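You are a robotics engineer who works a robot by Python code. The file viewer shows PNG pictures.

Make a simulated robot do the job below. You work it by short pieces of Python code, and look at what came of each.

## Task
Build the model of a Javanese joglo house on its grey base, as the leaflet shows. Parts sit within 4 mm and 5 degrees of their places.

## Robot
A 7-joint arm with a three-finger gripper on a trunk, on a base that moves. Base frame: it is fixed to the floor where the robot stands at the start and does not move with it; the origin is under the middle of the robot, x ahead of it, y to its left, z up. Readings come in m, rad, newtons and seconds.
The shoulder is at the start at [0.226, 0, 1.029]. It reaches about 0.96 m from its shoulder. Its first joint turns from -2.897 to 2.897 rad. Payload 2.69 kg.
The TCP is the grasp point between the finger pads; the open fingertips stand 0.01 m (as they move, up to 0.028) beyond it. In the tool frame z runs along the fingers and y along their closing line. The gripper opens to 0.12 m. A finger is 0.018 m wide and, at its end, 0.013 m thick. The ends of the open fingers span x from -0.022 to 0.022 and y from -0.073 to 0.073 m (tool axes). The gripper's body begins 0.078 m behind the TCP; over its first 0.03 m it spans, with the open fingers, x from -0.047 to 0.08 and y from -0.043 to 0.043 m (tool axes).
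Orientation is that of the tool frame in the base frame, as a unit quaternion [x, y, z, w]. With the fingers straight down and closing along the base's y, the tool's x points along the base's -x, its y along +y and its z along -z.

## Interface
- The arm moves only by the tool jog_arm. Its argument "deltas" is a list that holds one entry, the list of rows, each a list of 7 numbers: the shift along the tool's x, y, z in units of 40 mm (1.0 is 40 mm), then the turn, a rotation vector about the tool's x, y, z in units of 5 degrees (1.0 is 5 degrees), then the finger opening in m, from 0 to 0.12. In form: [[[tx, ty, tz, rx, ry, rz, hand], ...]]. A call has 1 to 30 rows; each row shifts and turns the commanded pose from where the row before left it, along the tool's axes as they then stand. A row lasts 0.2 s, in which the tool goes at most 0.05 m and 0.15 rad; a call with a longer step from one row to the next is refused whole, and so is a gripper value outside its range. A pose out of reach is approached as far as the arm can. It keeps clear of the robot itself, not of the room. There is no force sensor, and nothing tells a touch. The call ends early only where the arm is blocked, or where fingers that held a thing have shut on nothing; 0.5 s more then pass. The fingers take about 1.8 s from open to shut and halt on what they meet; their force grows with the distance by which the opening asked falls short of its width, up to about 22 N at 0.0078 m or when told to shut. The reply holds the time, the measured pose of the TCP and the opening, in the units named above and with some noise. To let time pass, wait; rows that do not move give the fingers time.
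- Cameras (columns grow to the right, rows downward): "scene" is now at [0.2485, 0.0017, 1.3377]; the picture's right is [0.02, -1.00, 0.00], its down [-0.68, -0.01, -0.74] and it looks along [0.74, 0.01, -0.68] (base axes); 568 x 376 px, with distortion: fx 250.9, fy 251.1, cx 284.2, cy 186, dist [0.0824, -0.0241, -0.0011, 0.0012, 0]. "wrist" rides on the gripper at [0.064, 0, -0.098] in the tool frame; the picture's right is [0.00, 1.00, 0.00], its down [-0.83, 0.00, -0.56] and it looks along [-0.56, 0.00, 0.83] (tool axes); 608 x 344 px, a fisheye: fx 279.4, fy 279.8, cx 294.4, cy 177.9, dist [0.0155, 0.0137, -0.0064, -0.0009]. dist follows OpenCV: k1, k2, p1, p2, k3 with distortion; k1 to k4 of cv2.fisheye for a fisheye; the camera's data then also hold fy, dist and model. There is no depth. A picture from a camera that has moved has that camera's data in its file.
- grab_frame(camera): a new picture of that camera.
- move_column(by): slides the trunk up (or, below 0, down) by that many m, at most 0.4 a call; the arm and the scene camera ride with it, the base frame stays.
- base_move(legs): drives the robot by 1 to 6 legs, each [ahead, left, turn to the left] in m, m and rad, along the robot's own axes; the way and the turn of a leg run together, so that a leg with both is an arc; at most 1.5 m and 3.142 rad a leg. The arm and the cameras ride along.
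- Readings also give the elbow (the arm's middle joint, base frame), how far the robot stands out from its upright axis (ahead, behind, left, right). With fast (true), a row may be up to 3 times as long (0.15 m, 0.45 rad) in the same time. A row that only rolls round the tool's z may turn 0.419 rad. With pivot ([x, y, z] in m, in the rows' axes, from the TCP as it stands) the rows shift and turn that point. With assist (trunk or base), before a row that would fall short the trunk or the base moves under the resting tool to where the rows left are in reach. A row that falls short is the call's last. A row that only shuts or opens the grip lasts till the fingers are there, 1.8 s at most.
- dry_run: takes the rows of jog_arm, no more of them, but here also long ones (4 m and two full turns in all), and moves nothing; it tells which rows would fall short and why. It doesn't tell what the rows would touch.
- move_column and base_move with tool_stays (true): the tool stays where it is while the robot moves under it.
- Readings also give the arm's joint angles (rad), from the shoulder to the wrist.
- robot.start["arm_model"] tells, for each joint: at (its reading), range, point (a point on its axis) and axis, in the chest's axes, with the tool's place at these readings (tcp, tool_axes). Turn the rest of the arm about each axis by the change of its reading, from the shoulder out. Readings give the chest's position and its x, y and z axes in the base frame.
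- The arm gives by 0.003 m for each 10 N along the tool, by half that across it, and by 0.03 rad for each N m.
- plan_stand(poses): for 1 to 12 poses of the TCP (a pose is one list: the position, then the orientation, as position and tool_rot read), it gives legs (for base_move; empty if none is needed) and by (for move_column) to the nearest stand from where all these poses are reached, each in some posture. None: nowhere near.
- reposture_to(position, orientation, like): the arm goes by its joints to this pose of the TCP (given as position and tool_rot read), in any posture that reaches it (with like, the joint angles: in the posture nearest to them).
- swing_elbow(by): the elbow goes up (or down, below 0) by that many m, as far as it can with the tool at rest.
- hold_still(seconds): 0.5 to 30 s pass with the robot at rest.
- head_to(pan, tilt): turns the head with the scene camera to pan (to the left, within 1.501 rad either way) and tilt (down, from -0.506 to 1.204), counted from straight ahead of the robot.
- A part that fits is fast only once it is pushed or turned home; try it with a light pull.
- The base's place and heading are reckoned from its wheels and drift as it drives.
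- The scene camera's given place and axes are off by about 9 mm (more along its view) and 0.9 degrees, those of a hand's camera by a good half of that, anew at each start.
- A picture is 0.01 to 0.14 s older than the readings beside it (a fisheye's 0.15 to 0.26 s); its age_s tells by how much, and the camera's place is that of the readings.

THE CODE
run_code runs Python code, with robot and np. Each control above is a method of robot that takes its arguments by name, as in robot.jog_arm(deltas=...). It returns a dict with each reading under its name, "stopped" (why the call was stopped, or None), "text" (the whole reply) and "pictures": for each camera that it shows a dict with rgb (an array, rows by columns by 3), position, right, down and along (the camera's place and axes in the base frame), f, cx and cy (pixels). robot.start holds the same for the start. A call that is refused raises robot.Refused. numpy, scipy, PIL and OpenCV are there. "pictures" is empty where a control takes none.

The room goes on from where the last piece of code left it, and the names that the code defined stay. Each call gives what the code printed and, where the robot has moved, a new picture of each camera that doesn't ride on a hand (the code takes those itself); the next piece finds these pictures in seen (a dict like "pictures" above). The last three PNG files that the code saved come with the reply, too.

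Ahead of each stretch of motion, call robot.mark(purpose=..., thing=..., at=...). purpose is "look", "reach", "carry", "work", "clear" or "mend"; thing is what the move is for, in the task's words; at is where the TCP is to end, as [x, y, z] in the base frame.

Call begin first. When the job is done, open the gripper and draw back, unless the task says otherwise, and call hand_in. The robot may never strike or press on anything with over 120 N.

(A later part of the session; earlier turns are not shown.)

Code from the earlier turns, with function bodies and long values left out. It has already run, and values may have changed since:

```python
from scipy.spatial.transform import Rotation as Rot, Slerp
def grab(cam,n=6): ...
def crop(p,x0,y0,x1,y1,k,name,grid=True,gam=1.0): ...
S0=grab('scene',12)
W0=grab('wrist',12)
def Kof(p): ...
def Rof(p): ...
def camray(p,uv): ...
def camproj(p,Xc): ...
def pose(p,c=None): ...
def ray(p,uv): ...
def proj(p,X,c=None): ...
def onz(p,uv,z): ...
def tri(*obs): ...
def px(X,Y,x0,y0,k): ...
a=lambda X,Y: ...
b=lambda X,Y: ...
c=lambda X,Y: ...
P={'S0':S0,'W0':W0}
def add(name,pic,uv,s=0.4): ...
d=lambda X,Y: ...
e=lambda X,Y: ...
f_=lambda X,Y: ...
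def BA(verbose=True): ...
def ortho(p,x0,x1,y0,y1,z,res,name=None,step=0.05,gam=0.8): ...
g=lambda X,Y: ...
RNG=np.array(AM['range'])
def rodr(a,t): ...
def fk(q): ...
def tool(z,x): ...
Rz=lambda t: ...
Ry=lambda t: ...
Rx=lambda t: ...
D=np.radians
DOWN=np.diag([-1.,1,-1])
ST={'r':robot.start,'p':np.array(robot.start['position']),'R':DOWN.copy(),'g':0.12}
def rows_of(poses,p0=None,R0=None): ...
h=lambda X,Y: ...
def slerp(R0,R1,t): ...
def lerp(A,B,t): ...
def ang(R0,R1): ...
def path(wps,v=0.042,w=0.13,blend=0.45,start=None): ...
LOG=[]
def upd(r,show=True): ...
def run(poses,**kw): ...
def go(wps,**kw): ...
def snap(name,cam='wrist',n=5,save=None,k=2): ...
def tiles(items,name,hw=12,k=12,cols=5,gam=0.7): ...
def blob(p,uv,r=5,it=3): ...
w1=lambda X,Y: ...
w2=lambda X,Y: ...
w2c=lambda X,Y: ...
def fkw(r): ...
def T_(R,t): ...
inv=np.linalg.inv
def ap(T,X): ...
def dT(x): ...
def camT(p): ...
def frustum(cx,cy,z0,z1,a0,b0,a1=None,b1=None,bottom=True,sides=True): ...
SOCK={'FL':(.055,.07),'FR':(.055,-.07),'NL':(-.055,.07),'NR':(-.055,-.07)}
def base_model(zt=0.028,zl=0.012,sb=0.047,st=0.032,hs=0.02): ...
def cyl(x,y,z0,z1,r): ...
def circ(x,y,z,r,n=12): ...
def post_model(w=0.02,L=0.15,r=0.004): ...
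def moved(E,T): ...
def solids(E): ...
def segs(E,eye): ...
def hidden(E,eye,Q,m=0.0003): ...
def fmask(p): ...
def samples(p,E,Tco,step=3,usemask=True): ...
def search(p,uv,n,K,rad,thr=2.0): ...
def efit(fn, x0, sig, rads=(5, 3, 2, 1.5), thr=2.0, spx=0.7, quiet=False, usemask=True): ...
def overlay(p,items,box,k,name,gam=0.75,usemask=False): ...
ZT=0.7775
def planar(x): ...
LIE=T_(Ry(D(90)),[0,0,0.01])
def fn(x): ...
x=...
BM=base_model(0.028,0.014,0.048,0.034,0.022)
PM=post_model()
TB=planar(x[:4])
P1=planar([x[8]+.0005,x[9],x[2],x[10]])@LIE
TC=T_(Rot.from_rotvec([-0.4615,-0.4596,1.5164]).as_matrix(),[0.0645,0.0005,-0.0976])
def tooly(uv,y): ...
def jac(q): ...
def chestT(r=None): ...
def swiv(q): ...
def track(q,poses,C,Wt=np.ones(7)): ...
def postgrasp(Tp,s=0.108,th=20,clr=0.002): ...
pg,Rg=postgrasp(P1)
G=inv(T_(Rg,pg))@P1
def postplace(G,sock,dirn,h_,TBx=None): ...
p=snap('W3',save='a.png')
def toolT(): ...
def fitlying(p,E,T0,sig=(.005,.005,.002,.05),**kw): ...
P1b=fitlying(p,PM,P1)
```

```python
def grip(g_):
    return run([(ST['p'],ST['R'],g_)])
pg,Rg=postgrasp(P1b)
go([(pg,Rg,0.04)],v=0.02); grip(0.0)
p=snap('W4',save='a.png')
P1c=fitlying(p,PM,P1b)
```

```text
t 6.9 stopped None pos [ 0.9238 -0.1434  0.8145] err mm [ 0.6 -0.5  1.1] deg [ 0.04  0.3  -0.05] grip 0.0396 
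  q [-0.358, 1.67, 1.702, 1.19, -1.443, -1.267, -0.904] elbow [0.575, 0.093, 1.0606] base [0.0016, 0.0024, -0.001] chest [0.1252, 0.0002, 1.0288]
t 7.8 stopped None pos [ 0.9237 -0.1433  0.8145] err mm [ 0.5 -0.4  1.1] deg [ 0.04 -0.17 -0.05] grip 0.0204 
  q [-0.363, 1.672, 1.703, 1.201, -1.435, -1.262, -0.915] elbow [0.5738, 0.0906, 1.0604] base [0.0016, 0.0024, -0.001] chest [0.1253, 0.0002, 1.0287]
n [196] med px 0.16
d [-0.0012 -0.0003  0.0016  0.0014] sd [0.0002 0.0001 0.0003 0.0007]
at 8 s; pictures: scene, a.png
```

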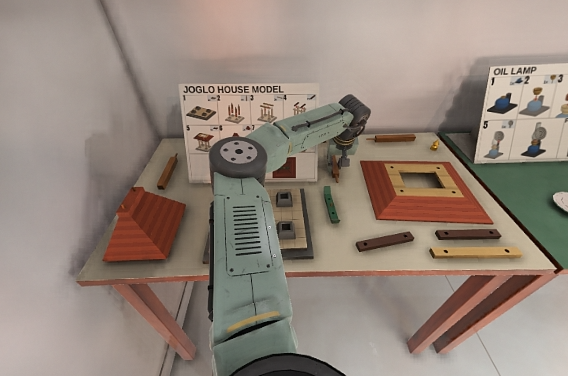

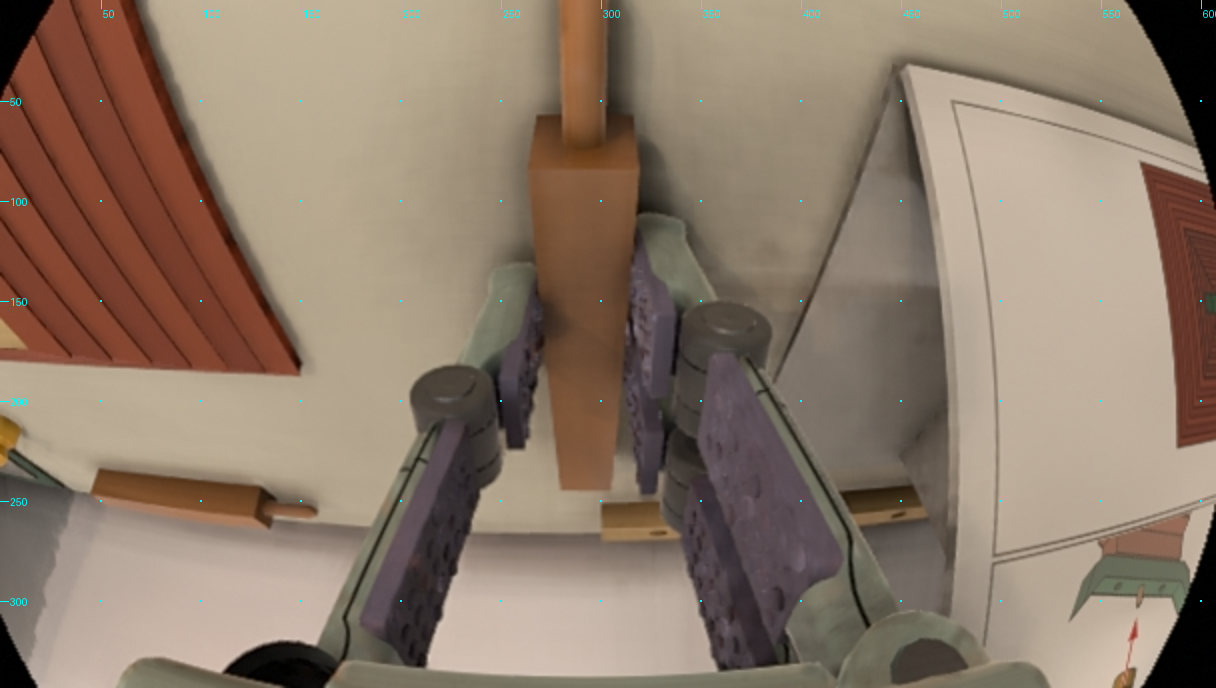

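```python
w=lambda X,Y:px(X,Y,0,0,2); s3=lambda X,Y:px(X,Y,0,0,3)
print('y2 holes',onz(P['W4'],[w(657,533),w(898,513)],0.792),onz(P['W3'],w(652,482),0.792),tri((P['W4'],w(657,533)),(P['W3'],w(652,482)),(P['W2'],w(604,492)),(S0,h(136,185))))
print('strut foot',onz(P['W4'],[w(901,453),w(946,414),w(778,372),w(893,75)],0.78))
print('table back',onz(P['W4'],[w(560,533),w(300,521)],0.778),onz(S0,[h(1290,122),h(140,157)],0.778),onz(W0,[e(328,1113),e(712,62)],0.778))
bl=onz(S0,g(140,1030),0.782); br=onz(S0,g(1420,1015),0.782); print(bl,br,np.linalg.norm(bl-br))
for z in [1.03,1.035,1.04]:
    tl=onz(S0,g(35,40),z); tr=onz(S0,g(1443,30),z); print(tl,tr,np.linalg.norm(tl-tr),np.linalg.norm(tr-br))
for z in [0.9,0.95,1.0,1.05]: print('corner',onz(P['S2'],s3(410,265),z))
print('roof pegs',tri((P['S1'],s3(367,613)),(P['W1'],w(1205,323))),tri((P['S1'],s3(399,564)),(P['W1'],w(1163,403))))
print('oil',onz(S0,s3(1421,490),0.78),onz(S0,s3(1470,200),1.035))
```

```text
y2 holes [[ 1.1118 -0.0999  0.792 ]
 [ 1.0998  0.0392  0.792 ]] [ 1.1103 -0.1003  0.792 ] (array([ 1.1067, -0.1011,  0.7938]), [array([-0.4,  0.2]), array([-0.2,  0.2]), array([0.2, 0.2]), array([-0.1,  0.2])])
strut foot [[ 1.0453  0.0125  0.78  ]
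 [ 1.0084  0.0158  0.78  ]
 [ 0.978  -0.0762  0.78  ]
 [ 0.8699 -0.0814  0.78  ]]
table back [[ 1.156  -0.1516  0.778 ]
 [ 1.1674 -0.3264  0.778 ]] [[ 1.1825 -0.5734  0.778 ]
 [ 1.1543 -0.1072  0.778 ]] [[1.1055 0.5285 0.778 ]
 [0.5124 0.4902 0.778 ]]
[0.845  0.3392 0.782 ] [ 0.8645 -0.0821  0.782 ] 0.42176740336845575
[1.0274 0.3593 1.03  ] [ 1.0512 -0.0786  1.03  ] 0.43857135075776876 0.3104382551226291
[1.0147 0.3535 1.035 ] [ 1.0381 -0.0774  1.035 ] 0.43149577719001486 0.306873402644282
[1.002  0.3477 1.04  ] [ 1.025  -0.0761  1.04  ] 0.42442020362226063 0.303918610064892
corner [1.2981 0.6647 0.9   ]
corner [1.1777 0.5892 0.95  ]
corner [1.0574 0.5136 1.    ]
corner [0.9371 0.438  1.05  ]
roof pegs (array([0.6246, 0.3836, 0.914 ]), [array([0.1, 0.4]), array([0.2, 0.8])]) (array([0.6793, 0.3858, 0.9149]), [array([ 0. , -0.2]), array([-0. , -0.4])])
oil [ 0.9739 -0.6231  0.78  ] [ 1.1511 -0.6301  1.035 ]
at 8 s; pictures: none, as the robot has not moved
```

```python
def box(c,R,h): return (np.array(c,float),np.array(R,float),np.array(h,float))
RT=Rz(0.068)
RL=Rz(0.047)@Ry(D(31))
ENV={'table':box([0.847,-0.042,0.758],RT,[0.3,0.555,0.02]),
 'lwall':box(np.array([0.5124,0.4902,1])+RT@[0,0.12,0],RT,[2,0.1,1]),'bwall':box(np.array([1.107,0.5285,1])+RT@[0.118,0,0],RT,[0.1,2,1]),
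 'leaf':box([0.934,0.132,0.911],RL,[0.004,0.212,0.153]),'strut':box([0.985,0.135,0.83],Rz(0.047),[0.055,0.125,0.06]),'strut2':box([0.995,0.135,0.93],Rz(0.047),[0.025,0.125,0.08]),
 'oil':box([1.06,-0.84,0.911],Rz(0.03)@Ry(D(31)),[0.004,0.215,0.153]),
 'up1':box([0.647,0.379,0.80],Rz(0.06),[0.09,0.075,0.025]),'up2':box([0.647,0.379,0.85],Rz(0.06),[0.075,0.055,0.025]),'up3':box([0.65,0.382,0.89],Rz(0.06),[0.055,0.03,0.028]),
 'low':box([0.845,-0.393,0.79],Rz(-0.013),[0.135,0.15,0.012]),'low2':box([0.845,-0.393,0.80],Rz(-0.013),[0.09,0.105,0.018]),'base':box([0.689,0.0886,0.80],Rz(0.079),[0.105,0.12,0.028])}
def postbox(s): return box(ap(TB,[*SOCK[s],0.12]),TB[:3,:3],[.01,.01,.095])
def sdf(B,Q):
    d_=abs((Q-B[0])@B[1])-B[2];return np.linalg.norm(np.maximum(d_,0),axis=1)+np.minimum(d_.max(1),0)
def handpts(g_):
    g_=max(g_,0.02);L=[];zt=0.027 if g_<0.06 else 0.027-(g_-0.06)*0.25
    for x_,sy in[(0.013,1),(-0.013,1),(0,-1)]:
        L+=[(x_,sy*(g_/2+.006),zt-.009,.009,'fing'),(x_,sy*(g_/2+.013),zt-.043,.012,'fing'),(x_,sy*(g_/4+.022),-.047,.012,'fing')]
    L+=[(x_,y_,z_,.004,'body') for x_ in(-.044,0,.044) for y_ in(-.04,0,.04) for z_ in(-.082,-.11,-.138)]
    L+=[(.066,0,-.105,.02,'cam'),(0,0,-.16,.038,'wrist'),(0,0,-.195,.04,'wrist')]
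    return L
def armpts(q,C,g_,held=None):
    t,R,pts,ax=fk(q);H=handpts(g_)+(held or []);Q=[R@np.array(h_[:3])+t for h_ in H];r_=[h_[3] for h_ in H];N=[h_[4] for h_ in H]
    for s in(-1,0,1): Q+=[pts[5]+s*.022*ax[5],pts[3]+s*.025*ax[3],pts[1]+s*.03*ax[1]];r_+=[.042,.055,.07];N+=['wrist','elbow','shoulder']
    for s in np.linspace(0,1,7): Q+=[pts[4]+s*(pts[5]-pts[4]),pts[2]+s*(pts[3]-pts[2])];r_+=[.047-.007*s,.055];N+=['fore','upper']
    Q+=[(pts[3]+pts[4])/2];r_+=[.05];N+=['fore']
    return ap(C,np.array(Q)),np.array(r_),N
def clear(q,C,g_,held=None):
    Q,r_,N=armpts(q,C,g_,held);o={}
    for k,B in ENV.items():
        d_=sdf(B,Q)-r_
        for i in np.where(d_<0.08)[0]: o[(k,N[i])]=min(o.get((k,N[i]),1),d_[i])
    return o
TW=np.eye(4)  # world <- odometry frame
def check(L,held=None,q=None,C=None,lim=0.03,show=True):
    C=chestT() if C is None else C;Q=track(ST['r']['joint angles'] if q is None else q,L,C);o={}
    for i,(qq,l) in enumerate(zip(Q,L)):
        for k,v in clear(qq[:7],C,l[2],held).items():
            if v<o.get(k,(1,))[0]:o[k]=(v,i)
    mar=np.minimum(Q[:,:7]-RNG[:,0],RNG[:,1]-Q[:,:7]).min(0)
    if show: print('rows',len(L),'ikerr %.4f'%Q[:,7].max(),'q',np.round(Q[-1,:7],2),'swiv %.0f'%swiv(Q[-1,:7]),'margin',np.round(mar,2),'maxdq %.2f'%(abs(np.diff(Q[:,:7],axis=0)).max() if len(Q)>1 else 0),'\n   ',{'/'.join(k):(round(float(v[0])*1e3),v[1]) for k,v in o.items() if v[0]<lim})
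    return Q[-1,:7]
def heldpost(G): return [(*ap(G,[0,0,s]),.012,'held') for s in np.linspace(.01,.18,7)]
G=inv(toolT())@P1c;print(G)
pp,Rp=postplace(G,'FR',[0,-1,0],0.04);print(pp)
L=path([(pg+[-.02,-.005,.06],Rg,0),((0.80,-0.11,0.98),slerp(Rg,Rp,.45),0),(pp+[0,-.01,.04],Rp,0),(pp,Rp,0)]);check(L,heldpost(G))
```

```text
[[ 0.342  -0.0013  0.9397 -0.0992]
 [-0.     -1.     -0.0014 -0.0002]
 [ 0.9397  0.0005 -0.342   0.0619]
 [ 0.      0.      0.      1.    ]]
[0.7469 0.0473 0.9601]
rows 20 ikerr 0.0001 q [-1.21  1.33  1.27  1.52 -2.44 -1.38 -1.94] swiv -22 margin [1.66 0.41 0.88 1.04 0.41 0.47 1.04] maxdq 0.09 
    {'table/fing': (19, 0), 'table/held': (13, 0), 'leaf/fing': (24, 0), 'leaf/body': (23, 0), 'leaf/held': (7, 6), 'base/held': (16, 19)}
at 8 s; pictures: none, as the robot has not moved
```

```python
L=path([(pg+[-.03,-.008,.06],Rg,0),((0.76,-0.12,0.98),slerp(Rg,Rp,.4),0),(pp+[-.01,-.015,.04],Rp,0),(pp,Rp,0)]);check(L,heldpost(G))
robot.mark(purpose='carry',thing='first post to the far right socket',at=[float(v) for v in pp-[0,0,.04]])
run(L)
p=snap('W5',save='a.png');s_=snap('S5','scene');crop(s_,180,100,360,280,5,'b.png',gam=0.8)
```

```text
rows 20 ikerr 0.0001 q [-1.21  1.33  1.28  1.52 -2.45 -1.38 -1.94] swiv -21 margin [1.65 0.39 0.88 1.01 0.4  0.5  1.03] maxdq 0.09 
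    {'table/fing': (18, 0), 'table/held': (13, 0), 'leaf/fing': (25, 0), 'leaf/body': (24, 0), 'leaf/held': (23, 5), 'base/held': (16, 19)}
t 12.3 stopped None pos [0.7462 0.0468 0.9626] err mm [-0.7 -0.5  2.5] deg [-0.24  0.06 -0.18] grip 0.0204 
  q [-1.206, 1.328, 1.276, 1.517, -2.449, -1.382, -1.939] elbow [0.3811, 0.3166, 0.9522] base [0.0016, 0.0024, -0.001] chest [0.1253, 0.0002, 1.0291]
at 12 s; pictures: scene, a.png, b.png
```

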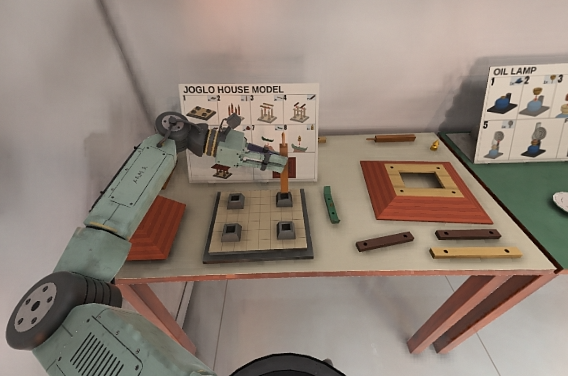

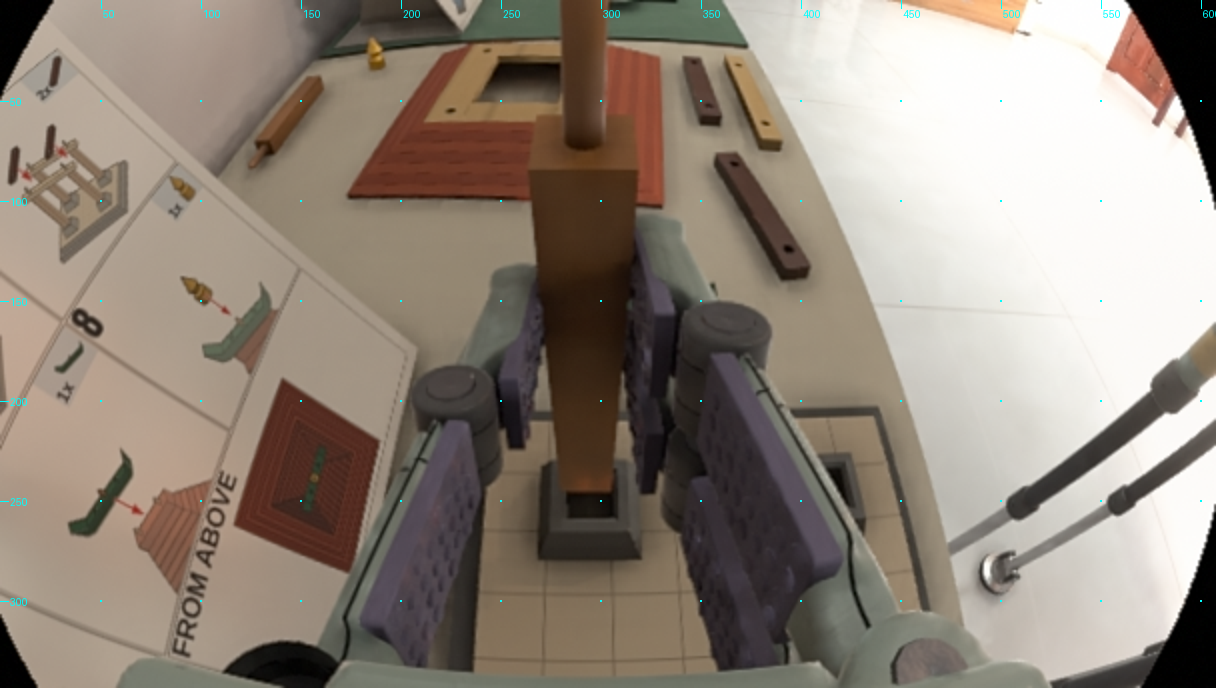

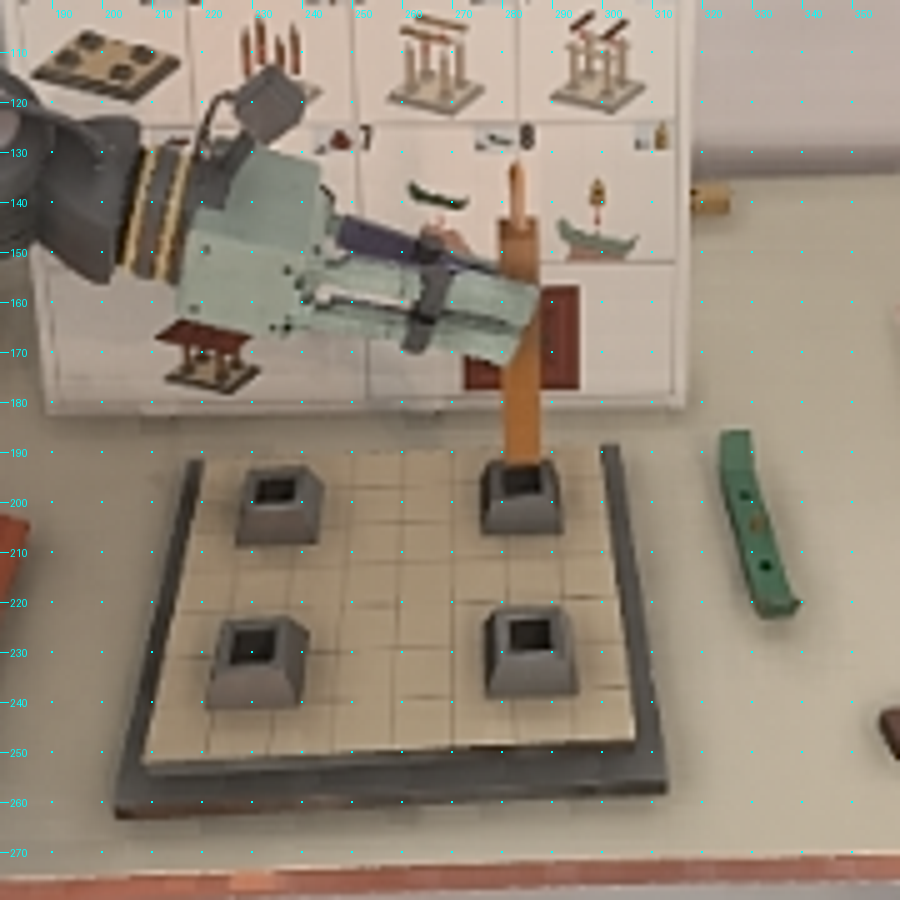

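```python
def relfit(pw,ps,EB,EH,Tch,sigh=(.001,)*3+(.01,)*3,sigw=(.002,)*3+(.006,)*3,rads=(4,3,2,1.5),save=True,sigs=(.002,)*3+(.003,)*3):
    Cw,Cs=camT(pw),(camT(ps) if ps else None)
    def fn(x):
        A=Cw@dT(x[:6]);H=Tch@dT(x[6:12]);rel=inv(TB)@A@H
        Eb=EB+moved(solids(EH),rel);Eh=EH+moved(solids(EB),inv(rel))
        o=[(pw,Eb,inv(A)@TB),(pw,Eh,H)]
        if ps: B=inv(Cs@dT(x[12:18]));o+=[(ps,Eb,B@TB),(ps,Eh,B@A@H)]
        return o
    x,sd=efit(fn,np.zeros(18),np.r_[sigw,sigh,sigs],rads=rads);print(x.reshape(3,6));o=fn(x)
    if save:
        overlay(pw,[o[0][1:],o[1][1:]],None,None,'a.png',usemask=True)
        if ps:overlay(ps,[o[2][1:],o[3][1:]],None,None,'b.png',usemask=True)
    rel=inv(o[0][2])@o[1][2];return rel,o[1][2],x
def report(rel,goal):
    print('offset mm',np.round((rel[:3,3]-goal[:3,3])*1e3,2),'deg',np.round(np.degrees(Rot.from_matrix(rel[:3,:3]@goal[:3,:3].T).as_rotvec()),2))
def sockgoal(rel,s,h_=0): return min([T_(Rz(k*np.pi/2),[*SOCK[s],0.028+h_]) for k in range(4)],key=lambda T:ang(T[:3,:3],rel[:3,:3]))
Tch=inv(camT(P['W4']))@P1c
rel,Tch,x=relfit(P['W5'],P['S5'],BM,PM,Tch);report(rel,sockgoal(rel,'FR'))
```

```text
n [470, 177, 492, 30] med px 0.15
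[[-0.0011 -0.0011 -0.0009  0.0056  0.0003  0.001 ]
 [ 0.0006 -0.0001 -0.0001  0.0002 -0.0039 -0.0086]
 [-0.     -0.0001  0.002   0.0004 -0.0006  0.0008]]
offset mm [ 1.66 -2.52 42.91] deg [-1.09  0.03 -0.59]
at 12 s; pictures: a.png, b.png
```

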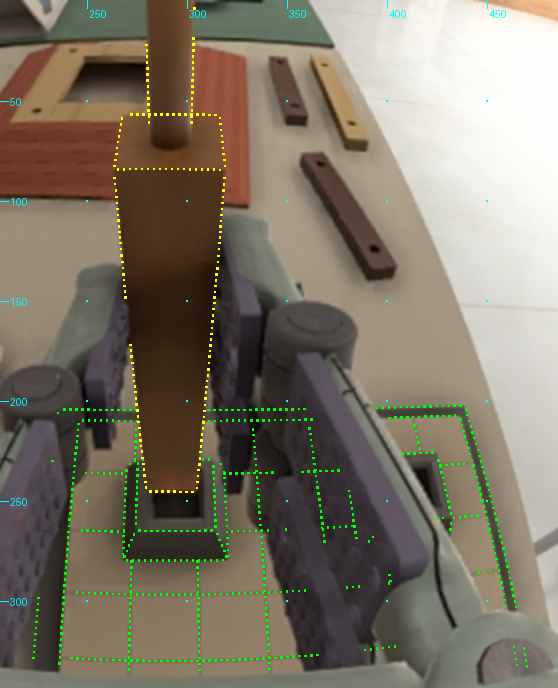

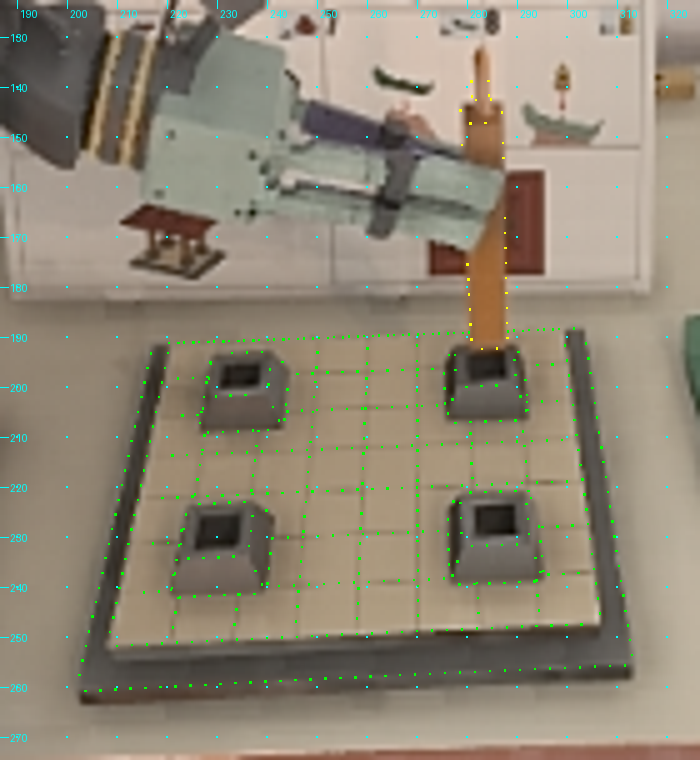

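```python
def target(rel,goal,base=None):
    T=TB@goal@inv(rel)@inv(TB)@(toolT() if base is None else base);return (T[:3,3],T[:3,:3],None)
go([target(rel,sockgoal(rel,'FR',0.026))],v=0.015)
pw=snap('W6');ps=snap('S6','scene')
rel,Tch,x=relfit(pw,ps,BM,PM,Tch);report(rel,sockgoal(rel,'FR'))
```

```text
t 13.4 stopped None pos [0.7445 0.0468 0.944 ] err mm [-0.3 -0.7  0.3] deg [-0.46  0.03  0.22] grip 0.0204 
  q [-1.229, 1.319, 1.309, 1.543, -2.431, -1.354, -1.929] elbow [0.3769, 0.3201, 0.9486] base [0.0016, 0.0024, -0.001] chest [0.1253, 0.0002, 1.0289]
n [490, 176, 489, 37] med px 0.15
[[-0.001  -0.0012 -0.0007  0.0007  0.0021  0.0008]
 [ 0.      0.      0.0001  0.0003 -0.0013 -0.0008]
 [ 0.0001 -0.0002  0.002   0.0003 -0.0007  0.0009]]
offset mm [-0.22 -0.35 24.34] deg [0.09 0.06 0.16]
at 13 s; pictures: scene, a.png, b.png
```

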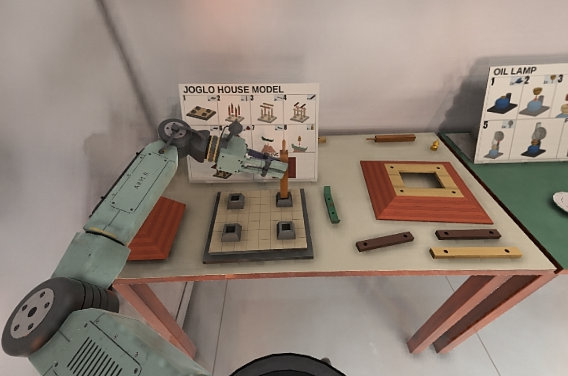

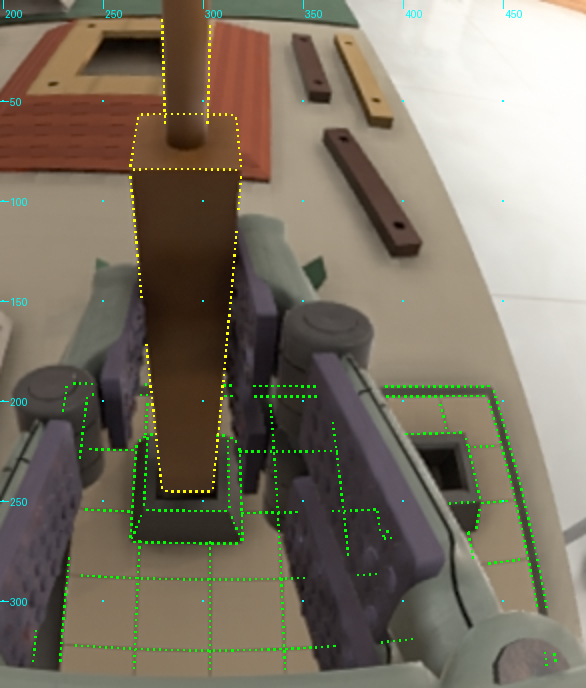

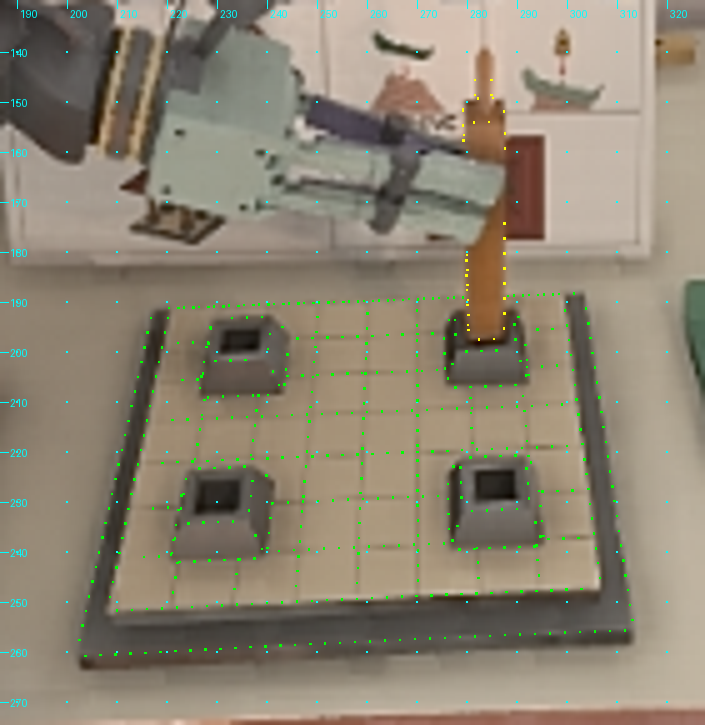

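```python
go([target(rel,sockgoal(rel,'FR',-0.002))],v=0.008)
pw=snap('W7');ps=snap('S7','scene')
rel,Tch,x=relfit(pw,ps,BM,PM,Tch);report(rel,sockgoal(rel,'FR'))
```

```text
t 14.7 stopped None pos [0.7447 0.0475 0.9207] err mm [-0.3 -0.6  3.4] deg [-0.52 -0.07  0.29] grip 0.0204 
  q [-1.234, 1.278, 1.328, 1.539, -2.402, -1.353, -1.897] elbow [0.3746, 0.3153, 0.9339] base [0.0016, 0.0024, -0.001] chest [0.1249, 0.0002, 1.0291]
n [556, 167, 494, 27] med px 0.15
[[-0.0022 -0.0013 -0.0017 -0.0026  0.0021  0.0011]
 [-0.0001  0.      0.0001 -0.     -0.0001  0.0009]
 [ 0.     -0.0003  0.0022  0.0002 -0.0008  0.0005]]
offset mm [-0.05  0.03  0.68] deg [ 0.01 -0.07  0.11]
at 15 s; pictures: scene, a.png, b.png
```

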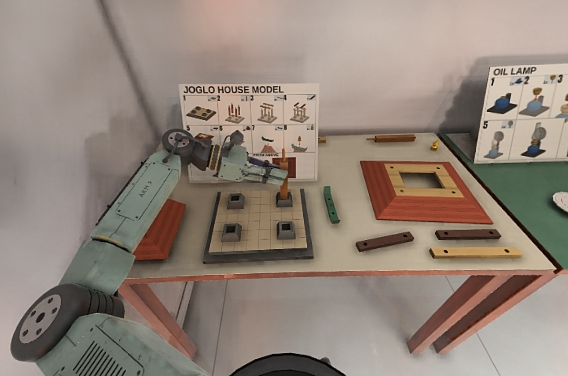

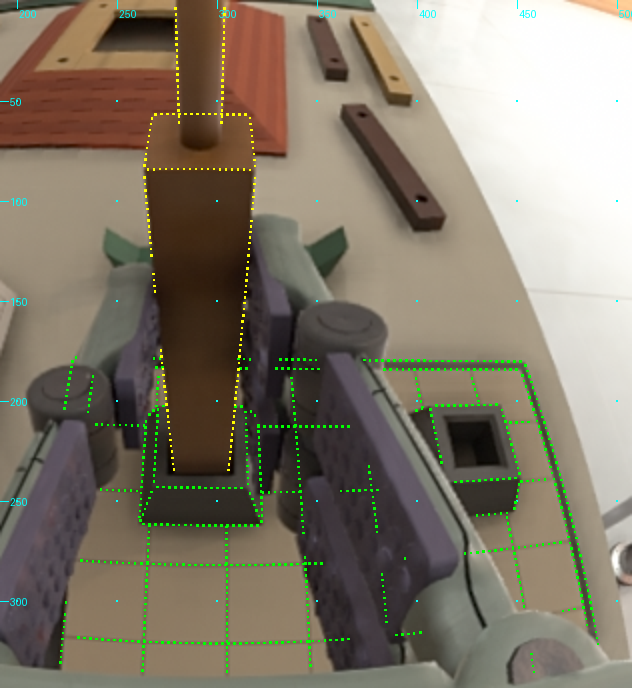

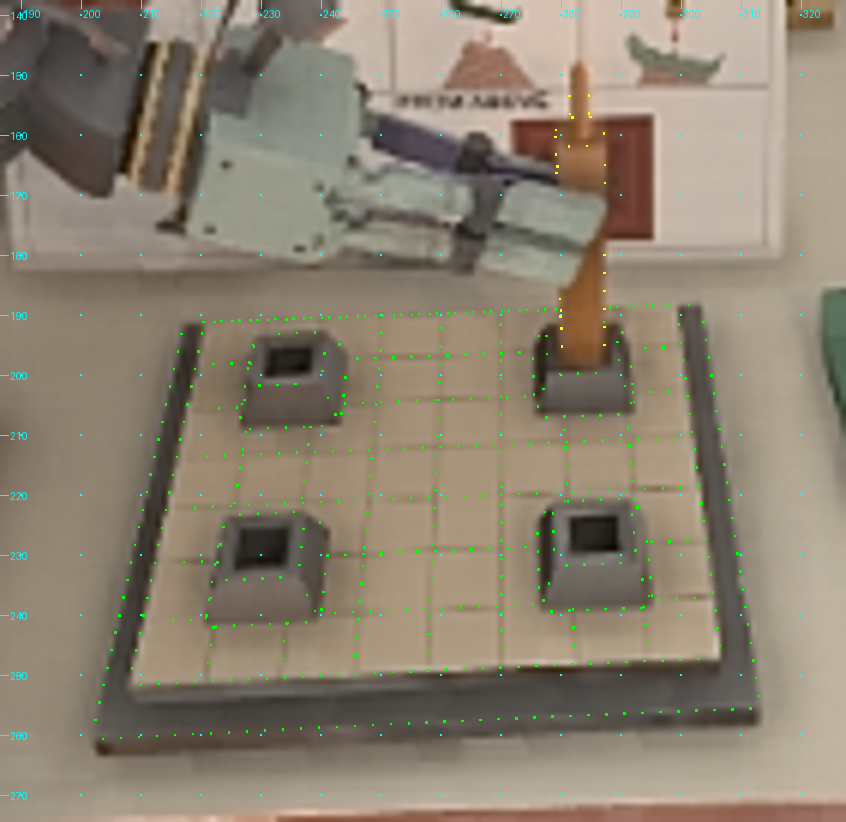

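```python
robot.mark(purpose='work',thing='press the first post home and try it',at=[float(v) for v in ST['p']])
go([(ST['p']+[0,0,-.0015],None,None)])
pw=snap('W8');rel,Tch,x=relfit(pw,None,BM,PM,Tch,save=False);report(rel,sockgoal(rel,'FR'))
go([(ST['p']+[0,0,.0058],None,None)],v=0.008)
pw=snap('W9');rel,Tch,x=relfit(pw,None,BM,PM,Tch,save=False);report(rel,sockgoal(rel,'FR'))
```

```text
t 15.1 stopped None pos [0.7445 0.0478 0.9206] err mm [-0.5 -0.3  4.8] deg [-0.65 -0.17  0.15] grip 0.0204 
  q [-1.236, 1.276, 1.328, 1.539, -2.403, -1.354, -1.895] elbow [0.3712, 0.3165, 0.9303] base [0.0016, 0.0024, -0.001] chest [0.1248, 0.0002, 1.0291]
n [558, 165] med px 0.15
[[-0.0009 -0.0026  0.0001 -0.0008  0.0035  0.0003]
 [ 0.0003 -0.      0.     -0.0001 -0.0017  0.0009]
 [ 0.      0.      0.      0.      0.      0.    ]]
offset mm [-0.06 -0.27  0.3 ] deg [-0.31 -0.18  0.24]
t 16.0 stopped None pos [0.7448 0.0467 0.9222] err mm [-0.2 -1.4  0.6] deg [-0.12  0.04  0.13] grip 0.0204 
  q [-1.23, 1.283, 1.325, 1.539, -2.402, -1.356, -1.904] elbow [0.3752, 0.3164, 0.934] base [0.0016, 0.0024, -0.001] chest [0.1254, 0.0001, 1.0288]
n [554, 160] med px 0.14
[[-0.0021  0.      0.0006  0.0034  0.0054 -0.0013]
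 [ 0.0001 -0.     -0.     -0.0003 -0.0002  0.0001]
 [ 0.      0.      0.      0.      0.      0.    ]]
offset mm [ 0.09 -0.27  0.32] deg [-0.02  0.12  0.12]
at 16 s; pictures: scene
```

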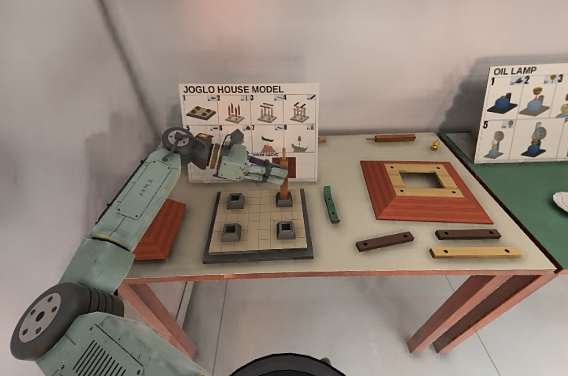

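```python
go([(ST['p']+[0,0,.002],None,None)],v=0.008)
pw=snap('W10');ps=snap('S10','scene');rel,Tch,x=relfit(pw,ps,BM,PM,Tch,save=False);report(rel,sockgoal(rel,'FR'))
```

```text
t 16.6 stopped None pos [0.7457 0.0467 0.9242] err mm [ 0.7 -1.4  0.6] deg [-0.14  0.06  0.01] grip 0.0204 
  q [-1.23, 1.286, 1.323, 1.539, -2.402, -1.356, -1.908] elbow [0.3731, 0.3164, 0.9371] base [0.0016, 0.0024, -0.001] chest [0.1253, 0.0002, 1.0289]
n [539, 167, 490, 29] med px 0.15
[[-0.0014 -0.0006  0.0009  0.0021  0.0038  0.001 ]
 [-0.0002 -0.     -0.     -0.0003  0.0013  0.0005]
 [-0.      0.0001  0.0024  0.0007 -0.0008  0.0006]]
offset mm [ 0.29 -0.05  2.89] deg [0.07 0.06 0.21]
at 17 s; pictures: scene
```

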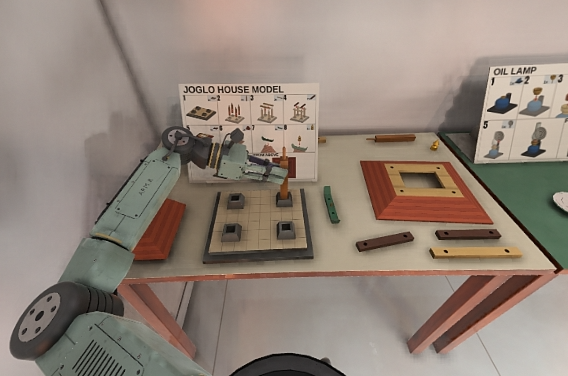

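```python
def locate(p,E=None,sig=(.003,)*3+(.008,)*3,rads=(4,3,2,1.5),C=None):
    C=camT(p) if C is None else C;x,sd=efit(lambda x:[(p,E or BM,inv(C@dT(x))@TB)],np.zeros(6),sig,rads=rads);return C@dT(x)
for pic,s,nm,bx in[('W2','FR','a.png',(455,20,515,75)),('W7','NR','b.png',(405,195,460,250)),('W1','NR','c.png',(230,92,280,135))]:
    C=locate(P[pic]);E=[e_ for e_ in frustum(*SOCK[s],0.028,0.047,.0215,.0215) if e_[0]=='e'];E=[(k,A,B,[np.array([0,0,1.])]) for k,A,B,N in E]
    overlay(P[pic],[(E,inv(C)@TB)],bx,14,nm,gam=0.45)
```

```text
n [481] med px 0.08
n [556] med px 0.13
n [1138] med px 0.17
at 17 s; pictures: a.png, b.png, c.png
```

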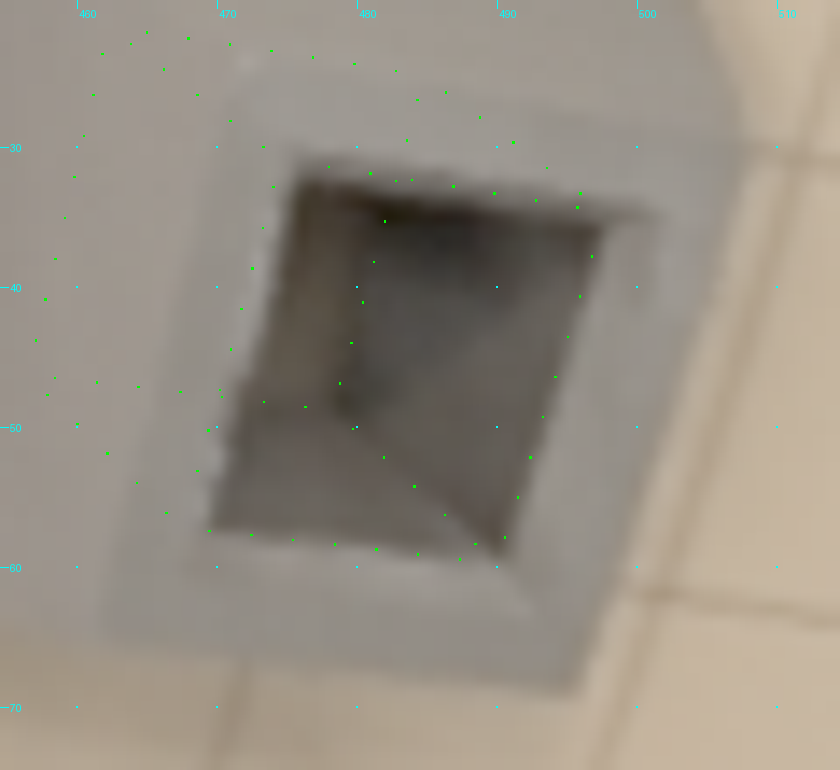

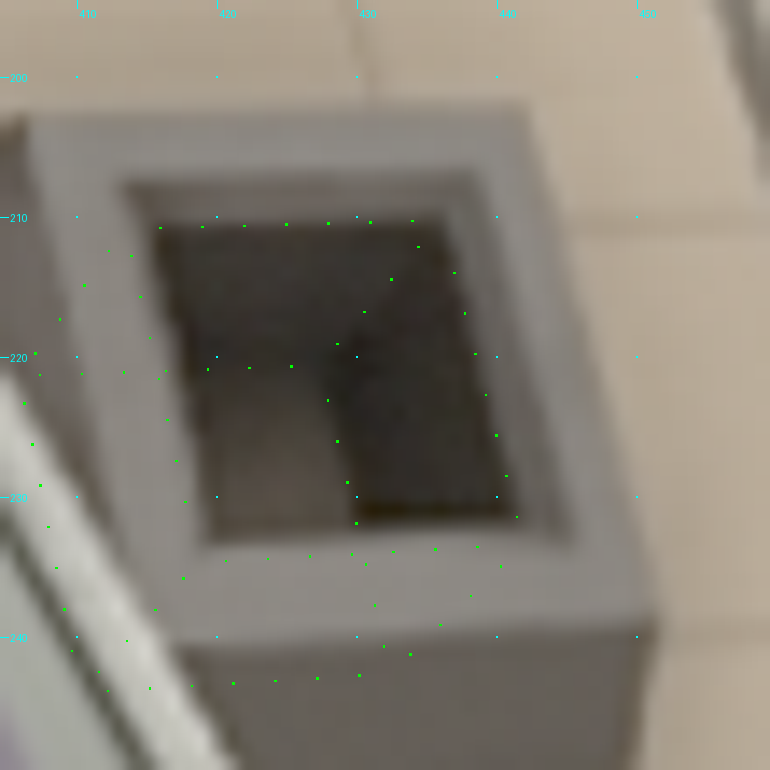

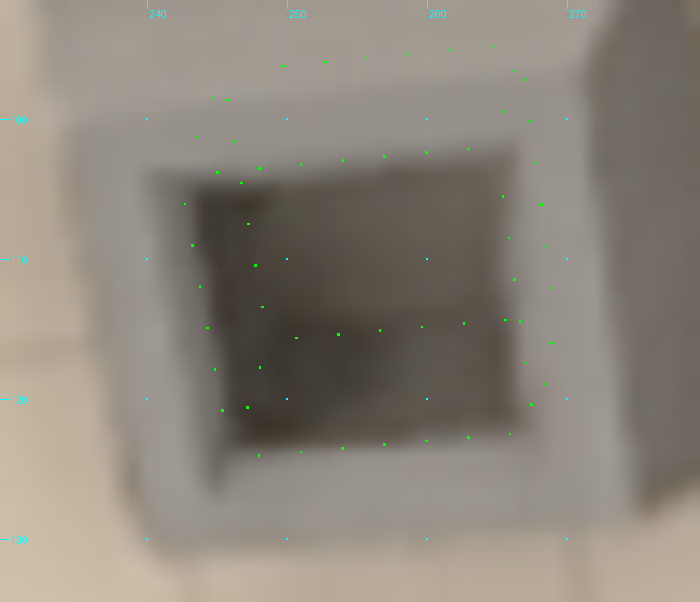

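```python
z10=ST['p'][2]
robot.mark(purpose='work',thing='lift the first post clear and press it home again',at=[float(v) for v in ST['p']-[0,0,.008]])
go([(ST['p']+[0,0,.023],None,None)],v=0.012)
pw=snap('W11');ps=snap('S11','scene');rel,Tch,x=relfit(pw,ps,BM,PM,Tch,save=False);report(rel,sockgoal(rel,'FR'))
t_=target(rel,sockgoal(rel,'FR',0));t_[0][2]=z10-0.0085
go([t_],v=0.009)
pw=snap('W12');ps=snap('S12','scene');rel,Tch,x=relfit(pw,ps,BM,PM,Tch,save=False);report(rel,sockgoal(rel,'FR'))
```

```text
t 17.8 stopped None pos [0.7447 0.0461 0.9459] err mm [-0.3 -2.  -0.7] deg [0.1  0.05 0.13] grip 0.0204 
  q [-1.227, 1.328, 1.306, 1.543, -2.431, -1.356, -1.932] elbow [0.3775, 0.3195, 0.9505] base [0.0016, 0.0024, -0.001] chest [0.1254, 0.0002, 1.0286]
n [493, 180, 492, 37] med px 0.15
[[-0.001  -0.0004  0.0008 -0.001   0.0031 -0.0027]
 [ 0.0003  0.0001  0.      0.0005 -0.0021  0.0005]
 [-0.0002 -0.      0.0025  0.0003 -0.0007  0.0005]]
offset mm [-0.24  0.92 25.38] deg [0.35 0.01 0.31]
t 19.4 stopped None pos [0.7456 0.0474 0.9192] err mm [ 0.3 -0.5  4.1] deg [-0.36 -0.21 -0.08] grip 0.0204 
  q [-1.227, 1.276, 1.325, 1.527, -2.405, -1.365, -1.888] elbow [0.3755, 0.3132, 0.9324] base [0.0016, 0.0024, -0.001] chest [0.1248, 0.0003, 1.0289]
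n [572, 160, 492, 27] med px 0.13
[[-0.0017 -0.0022  0.0006 -0.0028  0.0032 -0.    ]
 [-0.0001 -0.0001  0.0002 -0.0002 -0.0008 -0.0029]
 [ 0.0002 -0.0002  0.0021  0.0003 -0.0009  0.001 ]]
offset mm [ 0.56 -0.41  0.28] deg [-0.31 -0.14 -0.43]
at 19 s; pictures: scene
```

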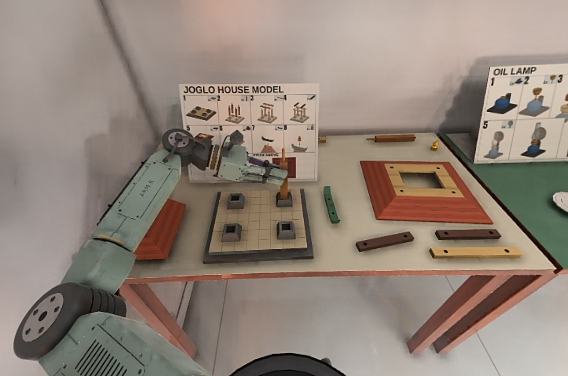

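```python
def fitmulti(pics,E,T0,sig=(.006,.006,.0005,.06),**kw):
    mk=lambda x:T_(Rz(x[3])@T0[:3,:3],T0[:3,3]+x[:3])
    x,sd=efit(lambda x:[(P[k],E,inv(camT(P[k]))@mk(x)) for k in pics],np.zeros(4),sig,**kw);print('d',x,'sd',sd);return mk(x)
def lying(foot,top): d_=np.array(top)-foot;return planar([foot[0],foot[1],ZT,np.arctan2(d_[1],d_[0])])@LIE
ZT=0.778
f3=onz(P['W1'],w(1009,423),ZT+.02);t3=onz(P['W1'],w(955,529),ZT+.02);print(f3,t3)
P3=fitmulti(['W0','W1','S1'],PM,lying(f3,t3));print(P3[:3,3],P3[:3,2])
P2=fitmulti(['W3','W4','W5','S1'],PM,lying(onz(S0,h(1102,157),ZT+.02),onz(S0,h(710,166),ZT+.02)));print(P2[:3,3],P2[:3,2])
t4=onz(W0,e(166,1130),ZT+.01);print(t4,onz(W0,e(130,1134),ZT+.01));P4=lying(t4-RT@[0,.185,0],t4)
overlay(P['W1'],[(PM,inv(camT(P['W1']))@P3)],None,None,'a.png')
def baseC(x,y,th,z=1.0289): return T_(Rz(th),np.array([x,y,z])+Rz(th)@[0.1237,-0.002,0])
def iks(p,R,C,sw,q):
    Ci=inv(C);pt=ap(Ci,p);Rt=Ci[:3,:3]@R;q=np.array(q,float)
    for it in range(40):
        t,Rc,J,_=jac(q);U,_,V=np.linalg.svd(Rc);s0=swiv(q);wr=lambda a_:(a_+180)%360-180
        er=np.r_[pt-t,Rot.from_matrix(Rt@(U@V).T).as_rotvec(),D(wr(sw-s0))*.2]
        if np.linalg.norm(er)<2e-4:
            q=(q+np.pi)%(2*np.pi)-np.pi;return q
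        Js=np.array([D(wr(swiv(q+1e-4*np.eye(7)[i])-s0))*.2/1e-4 if i<4 else 0 for i in range(7)]);J=np.vstack([J,Js])
        dq=J.T@np.linalg.solve(J@J.T+1e-5*np.eye(7),er);q+=dq*min(1,.4/abs(dq).max());q[3]=max(q[3],.25)
    return None
def rate(p,R,C,sws,q,g_=0.04,show=True):
    out=[]
    for sw in sws:
        qq=iks(p,R,C,sw,q)
        if qq is None: continue
        m=np.minimum(qq-RNG[:,0],RNG[:,1]-qq);o={k:v for k,v in clear(qq,C,g_).items() if k[1] not in('fing','cam','body')};k=min(o,key=o.get) if o else None
        out.append((sw,qq,m.min(),o[k] if k else .08))
        if show:print('   sw',sw,np.round(qq,2),'margin %.2f j%d'%(m.min(),m.argmin()+1),k,round(out[-1][3]*1e3))
    return out
ENV['FR']=postbox('FR');qn=np.array(ST['r']['joint angles'])
for B_ in[(0.25,0.06,0.2),(0.22,0.1,0.5),(0.27,0.05,0.0)]:
    C=baseC(*B_);print(B_,'shoulder',ap(C,[.1,0,0]))
    print(' P3');rate(*postgrasp(P3),C,[-30,0,30,50],qn)
    print(' P4');rate(*postgrasp(P4),C,[0,30,50],qn+[0,0,0,0,.5,0,3])
    for s in['FL','NL']: print(' ',s);rate(*postplace(G,s,[0,-1,0],0),C,[-20,0,20,35],qn)
```

```text
[0.8074 0.4046 0.798 ] [0.9605 0.4268 0.798 ]
n [49, 67, 39] med px 0.25
d [ 0.0073  0.0124 -0.001  -0.076 ] sd [0.0008 0.0006 0.0004 0.0051]
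[0.8148 0.417  0.787 ] [0.9977 0.0679 0.    ]
n [107, 114, 48, 41] med px 0.20
d [0.0022 0.0016 0.0005 0.0259] sd [0.0006 0.0005 0.0003 0.0032]
[ 1.1258 -0.4728  0.7885] [-0.0695  0.9976  0.    ]
[1.0844 0.4235 0.788 ] [1.0852 0.4035 0.788 ]
(0.25, 0.06, 0.2) shoulder [0.4696 0.1025 1.0289]
 P3
   sw -30 [-0.88  1.29  1.12  1.21 -1.16 -2.21  3.07] margin -0.21 j6 ('up3', 'elbow') -51
   sw 0 [-0.95  1.58  1.57  1.21 -1.62 -1.92  3.01] margin -0.00 j7 ('leaf', 'wrist') 19
   sw 30 [-0.89  1.87  2.01  1.21 -2.04 -1.64  3.08] margin -0.08 j7 ('leaf', 'wrist') 19
   sw 50 [-0.76  2.03  2.34  1.21 -2.33 -1.48 -3.09] margin -0.08 j7 ('leaf', 'wrist') 20
 P4
   sw 0 [-0.66  1.58  1.57  0.73 -1.92 -1.6   1.63] margin 0.41 j6 ('bwall', 'wrist') 5
   sw 30 [-0.62  1.76  2.06  0.73 -2.42 -1.45  1.73] margin 0.41 j2 ('bwall', 'wrist') 2
   sw 50 [-0.54  1.86  2.41  0.73 -2.76 -1.38  1.84] margin 0.10 j5 ('bwall', 'wrist') 0
  FL
   sw -20 [-1.77  1.23  1.47  2.18 -2.51 -1.45 -1.91] margin 0.36 j5 ('lwall', 'elbow') 9
   sw 0 [-1.78  1.54  1.63  2.18 -2.72 -1.29 -1.64] margin 0.14 j5 ('lwall', 'elbow') -3
   sw 20 [-1.73  1.84  1.8   2.18 -2.99 -1.2  -1.32] margin -0.12 j5 ('lwall', 'elbow') 1
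   sw 35 [-1.66  2.07  1.95  2.18  3.08 -1.19 -1.07] margin -0.22 j5 ('lwall', 'elbow') 18
  NL
   sw -20 [-2.14  1.21  1.52  2.39 -2.56 -1.58 -1.87] margin 0.17 j4 ('up3', 'wrist') 21
   sw 0 [-2.13  1.54  1.65  2.39 -2.71 -1.42 -1.59] margin 0.15 j5 ('up3', 'wrist') 20
   sw 20 [-2.08  1.86  1.79  2.39 -2.9  -1.32 -1.28] margin -0.04 j5 ('up3', 'wrist') 21
   sw 35 [-2.01  2.1   1.91  2.39 -3.07 -1.28 -1.03] margin -0.21 j5 ('up3', 'wrist') 23
(0.22, 0.1, 0.5) shoulder [0.4173 0.2055 1.0289]
 P3
   sw -30 [-0.4   1.29  1.12  1.2  -1.23 -2.2   2.85] margin -0.19 j6 ('up3', 'elbow') -20
   sw 0 [-0.46  1.58  1.57  1.2  -1.68 -1.91  2.82] margin 0.10 j6 ('lwall', 'elbow') -16
   sw 30 [-0.4   1.86  2.01  1.2  -2.1  -1.63  2.91] margin 0.09 j7 ('lwall', 'elbow') -5
   sw 50 [-0.28  2.03  2.34  1.2  -2.39 -1.48  3.03] margin -0.03 j7 ('leaf', 'wrist') 19
 P4
   sw 0 [-0.16  1.58  1.57  0.65 -1.92 -1.56  1.51] margin 0.45 j6 ('bwall', 'wrist') 4
   sw 30 [-0.12  1.74  2.07  0.65 -2.43 -1.42  1.6 ] margin 0.42 j2 ('bwall', 'wrist') 5
   sw 50 [-0.05  1.83  2.41  0.65 -2.78 -1.36  1.7 ] margin 0.09 j5 ('bwall', 'wrist') 3
  FL
   sw -20 [-1.23  1.22  1.5   2.28 -2.38 -1.16 -2.07] margin 0.28 j4 ('lwall', 'elbow') -107
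   sw 0 [-1.23  1.54  1.64  2.28 -2.67 -0.97 -1.78] margin 0.20 j5 ('lwall', 'elbow') -120
   sw 20 [-1.19  1.85  1.79  2.28 -3.05 -0.88 -1.4 ] margin -0.18 j5 ('lwall', 'elbow') -113
   sw 35 [-1.11  2.08  1.93  2.28  2.93 -0.89 -1.09] margin -0.07 j5 ('lwall', 'elbow') -89
  NL
   sw -20 [-1.59  1.21  1.57  2.56 -2.42 -1.22 -2.06] margin 0.00 j4 ('lwall', 'elbow') -84
   sw 0 [-1.57  1.54  1.67  2.56 -2.65 -1.03 -1.75] margin 0.00 j4 ('lwall', 'elbow') -100
   sw 20 [-1.52  1.87  1.78  2.56 -2.97 -0.92 -1.37] margin -0.11 j5 ('lwall', 'elbow') -96
   sw 35 [-1.45  2.11  1.88  2.56  3.04 -0.91 -1.05] margin -0.18 j5 ('lwall', 'elbow') -76
(0.27, 0.05, 0.0) shoulder [0.4937 0.048  1.0289]
 P3
   sw -30 [-1.15  1.3   1.12  1.15 -1.1  -2.2  -3.07] margin -0.19 j6 ('up3', 'elbow') -43
   sw 0 [-1.21  1.58  1.57  1.15 -1.58 -1.93  3.14] margin -0.13 j7 ('leaf', 'wrist') 19
   sw 30 [-1.15  1.85  2.02  1.15 -2.01 -1.65 -3.08] margin -0.08 j7 ('leaf', 'wrist') 20
   sw 50 [-1.03  2.01  2.35  1.15 -2.3  -1.49 -2.98] margin 0.02 j7 ('leaf', 'wrist') 20
 P4
   sw 0 [-0.9   1.58  1.57  0.65 -1.92 -1.64  1.75] margin 0.36 j6 ('bwall', 'wrist') 2
   sw 30 [-0.86  1.74  2.07  0.65 -2.41 -1.51  1.84] margin 0.43 j2 ('bwall', 'wrist') 0
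   sw 50 [-0.79  1.82  2.42  0.65 -2.75 -1.45  1.93] margin 0.11 j5 ('bwall', 'wrist') -2
  FL
   sw -20 [-2.04  1.24  1.45  2.08 -2.55 -1.6  -1.84] margin 0.31 j5 ('up3', 'fore') 7
   sw 0 [-2.05  1.54  1.63  2.08 -2.74 -1.46 -1.57] margin 0.13 j5 ('up3', 'wrist') 22
   sw 20 [-2.01  1.83  1.81  2.08 -2.96 -1.37 -1.28] margin -0.10 j5 ('up3', 'wrist') 21
   sw 35 [-1.93  2.05  1.97  2.08  3.14 -1.35 -1.05] margin -0.28 j5 ('up3', 'wrist') 23
  NL
   sw -20 [-2.39  1.22  1.49  2.26 -2.6  -1.75 -1.81] margin 0.26 j6 ('up3', 'wrist') 21
   sw 0 [-2.39  1.54  1.64  2.26 -2.72 -1.6  -1.52] margin 0.14 j5 ('up3', 'wrist') 20
   sw 20 [-2.34  1.85  1.8   2.26 -2.88 -1.49 -1.23] margin -0.02 j5 ('up3', 'wrist') 21
   sw 35 [-2.27  2.08  1.94  2.26 -3.01 -1.45 -0.99] margin -0.15 j5 ('up3', 'wrist') 23
at 19 s; pictures: a.png
```

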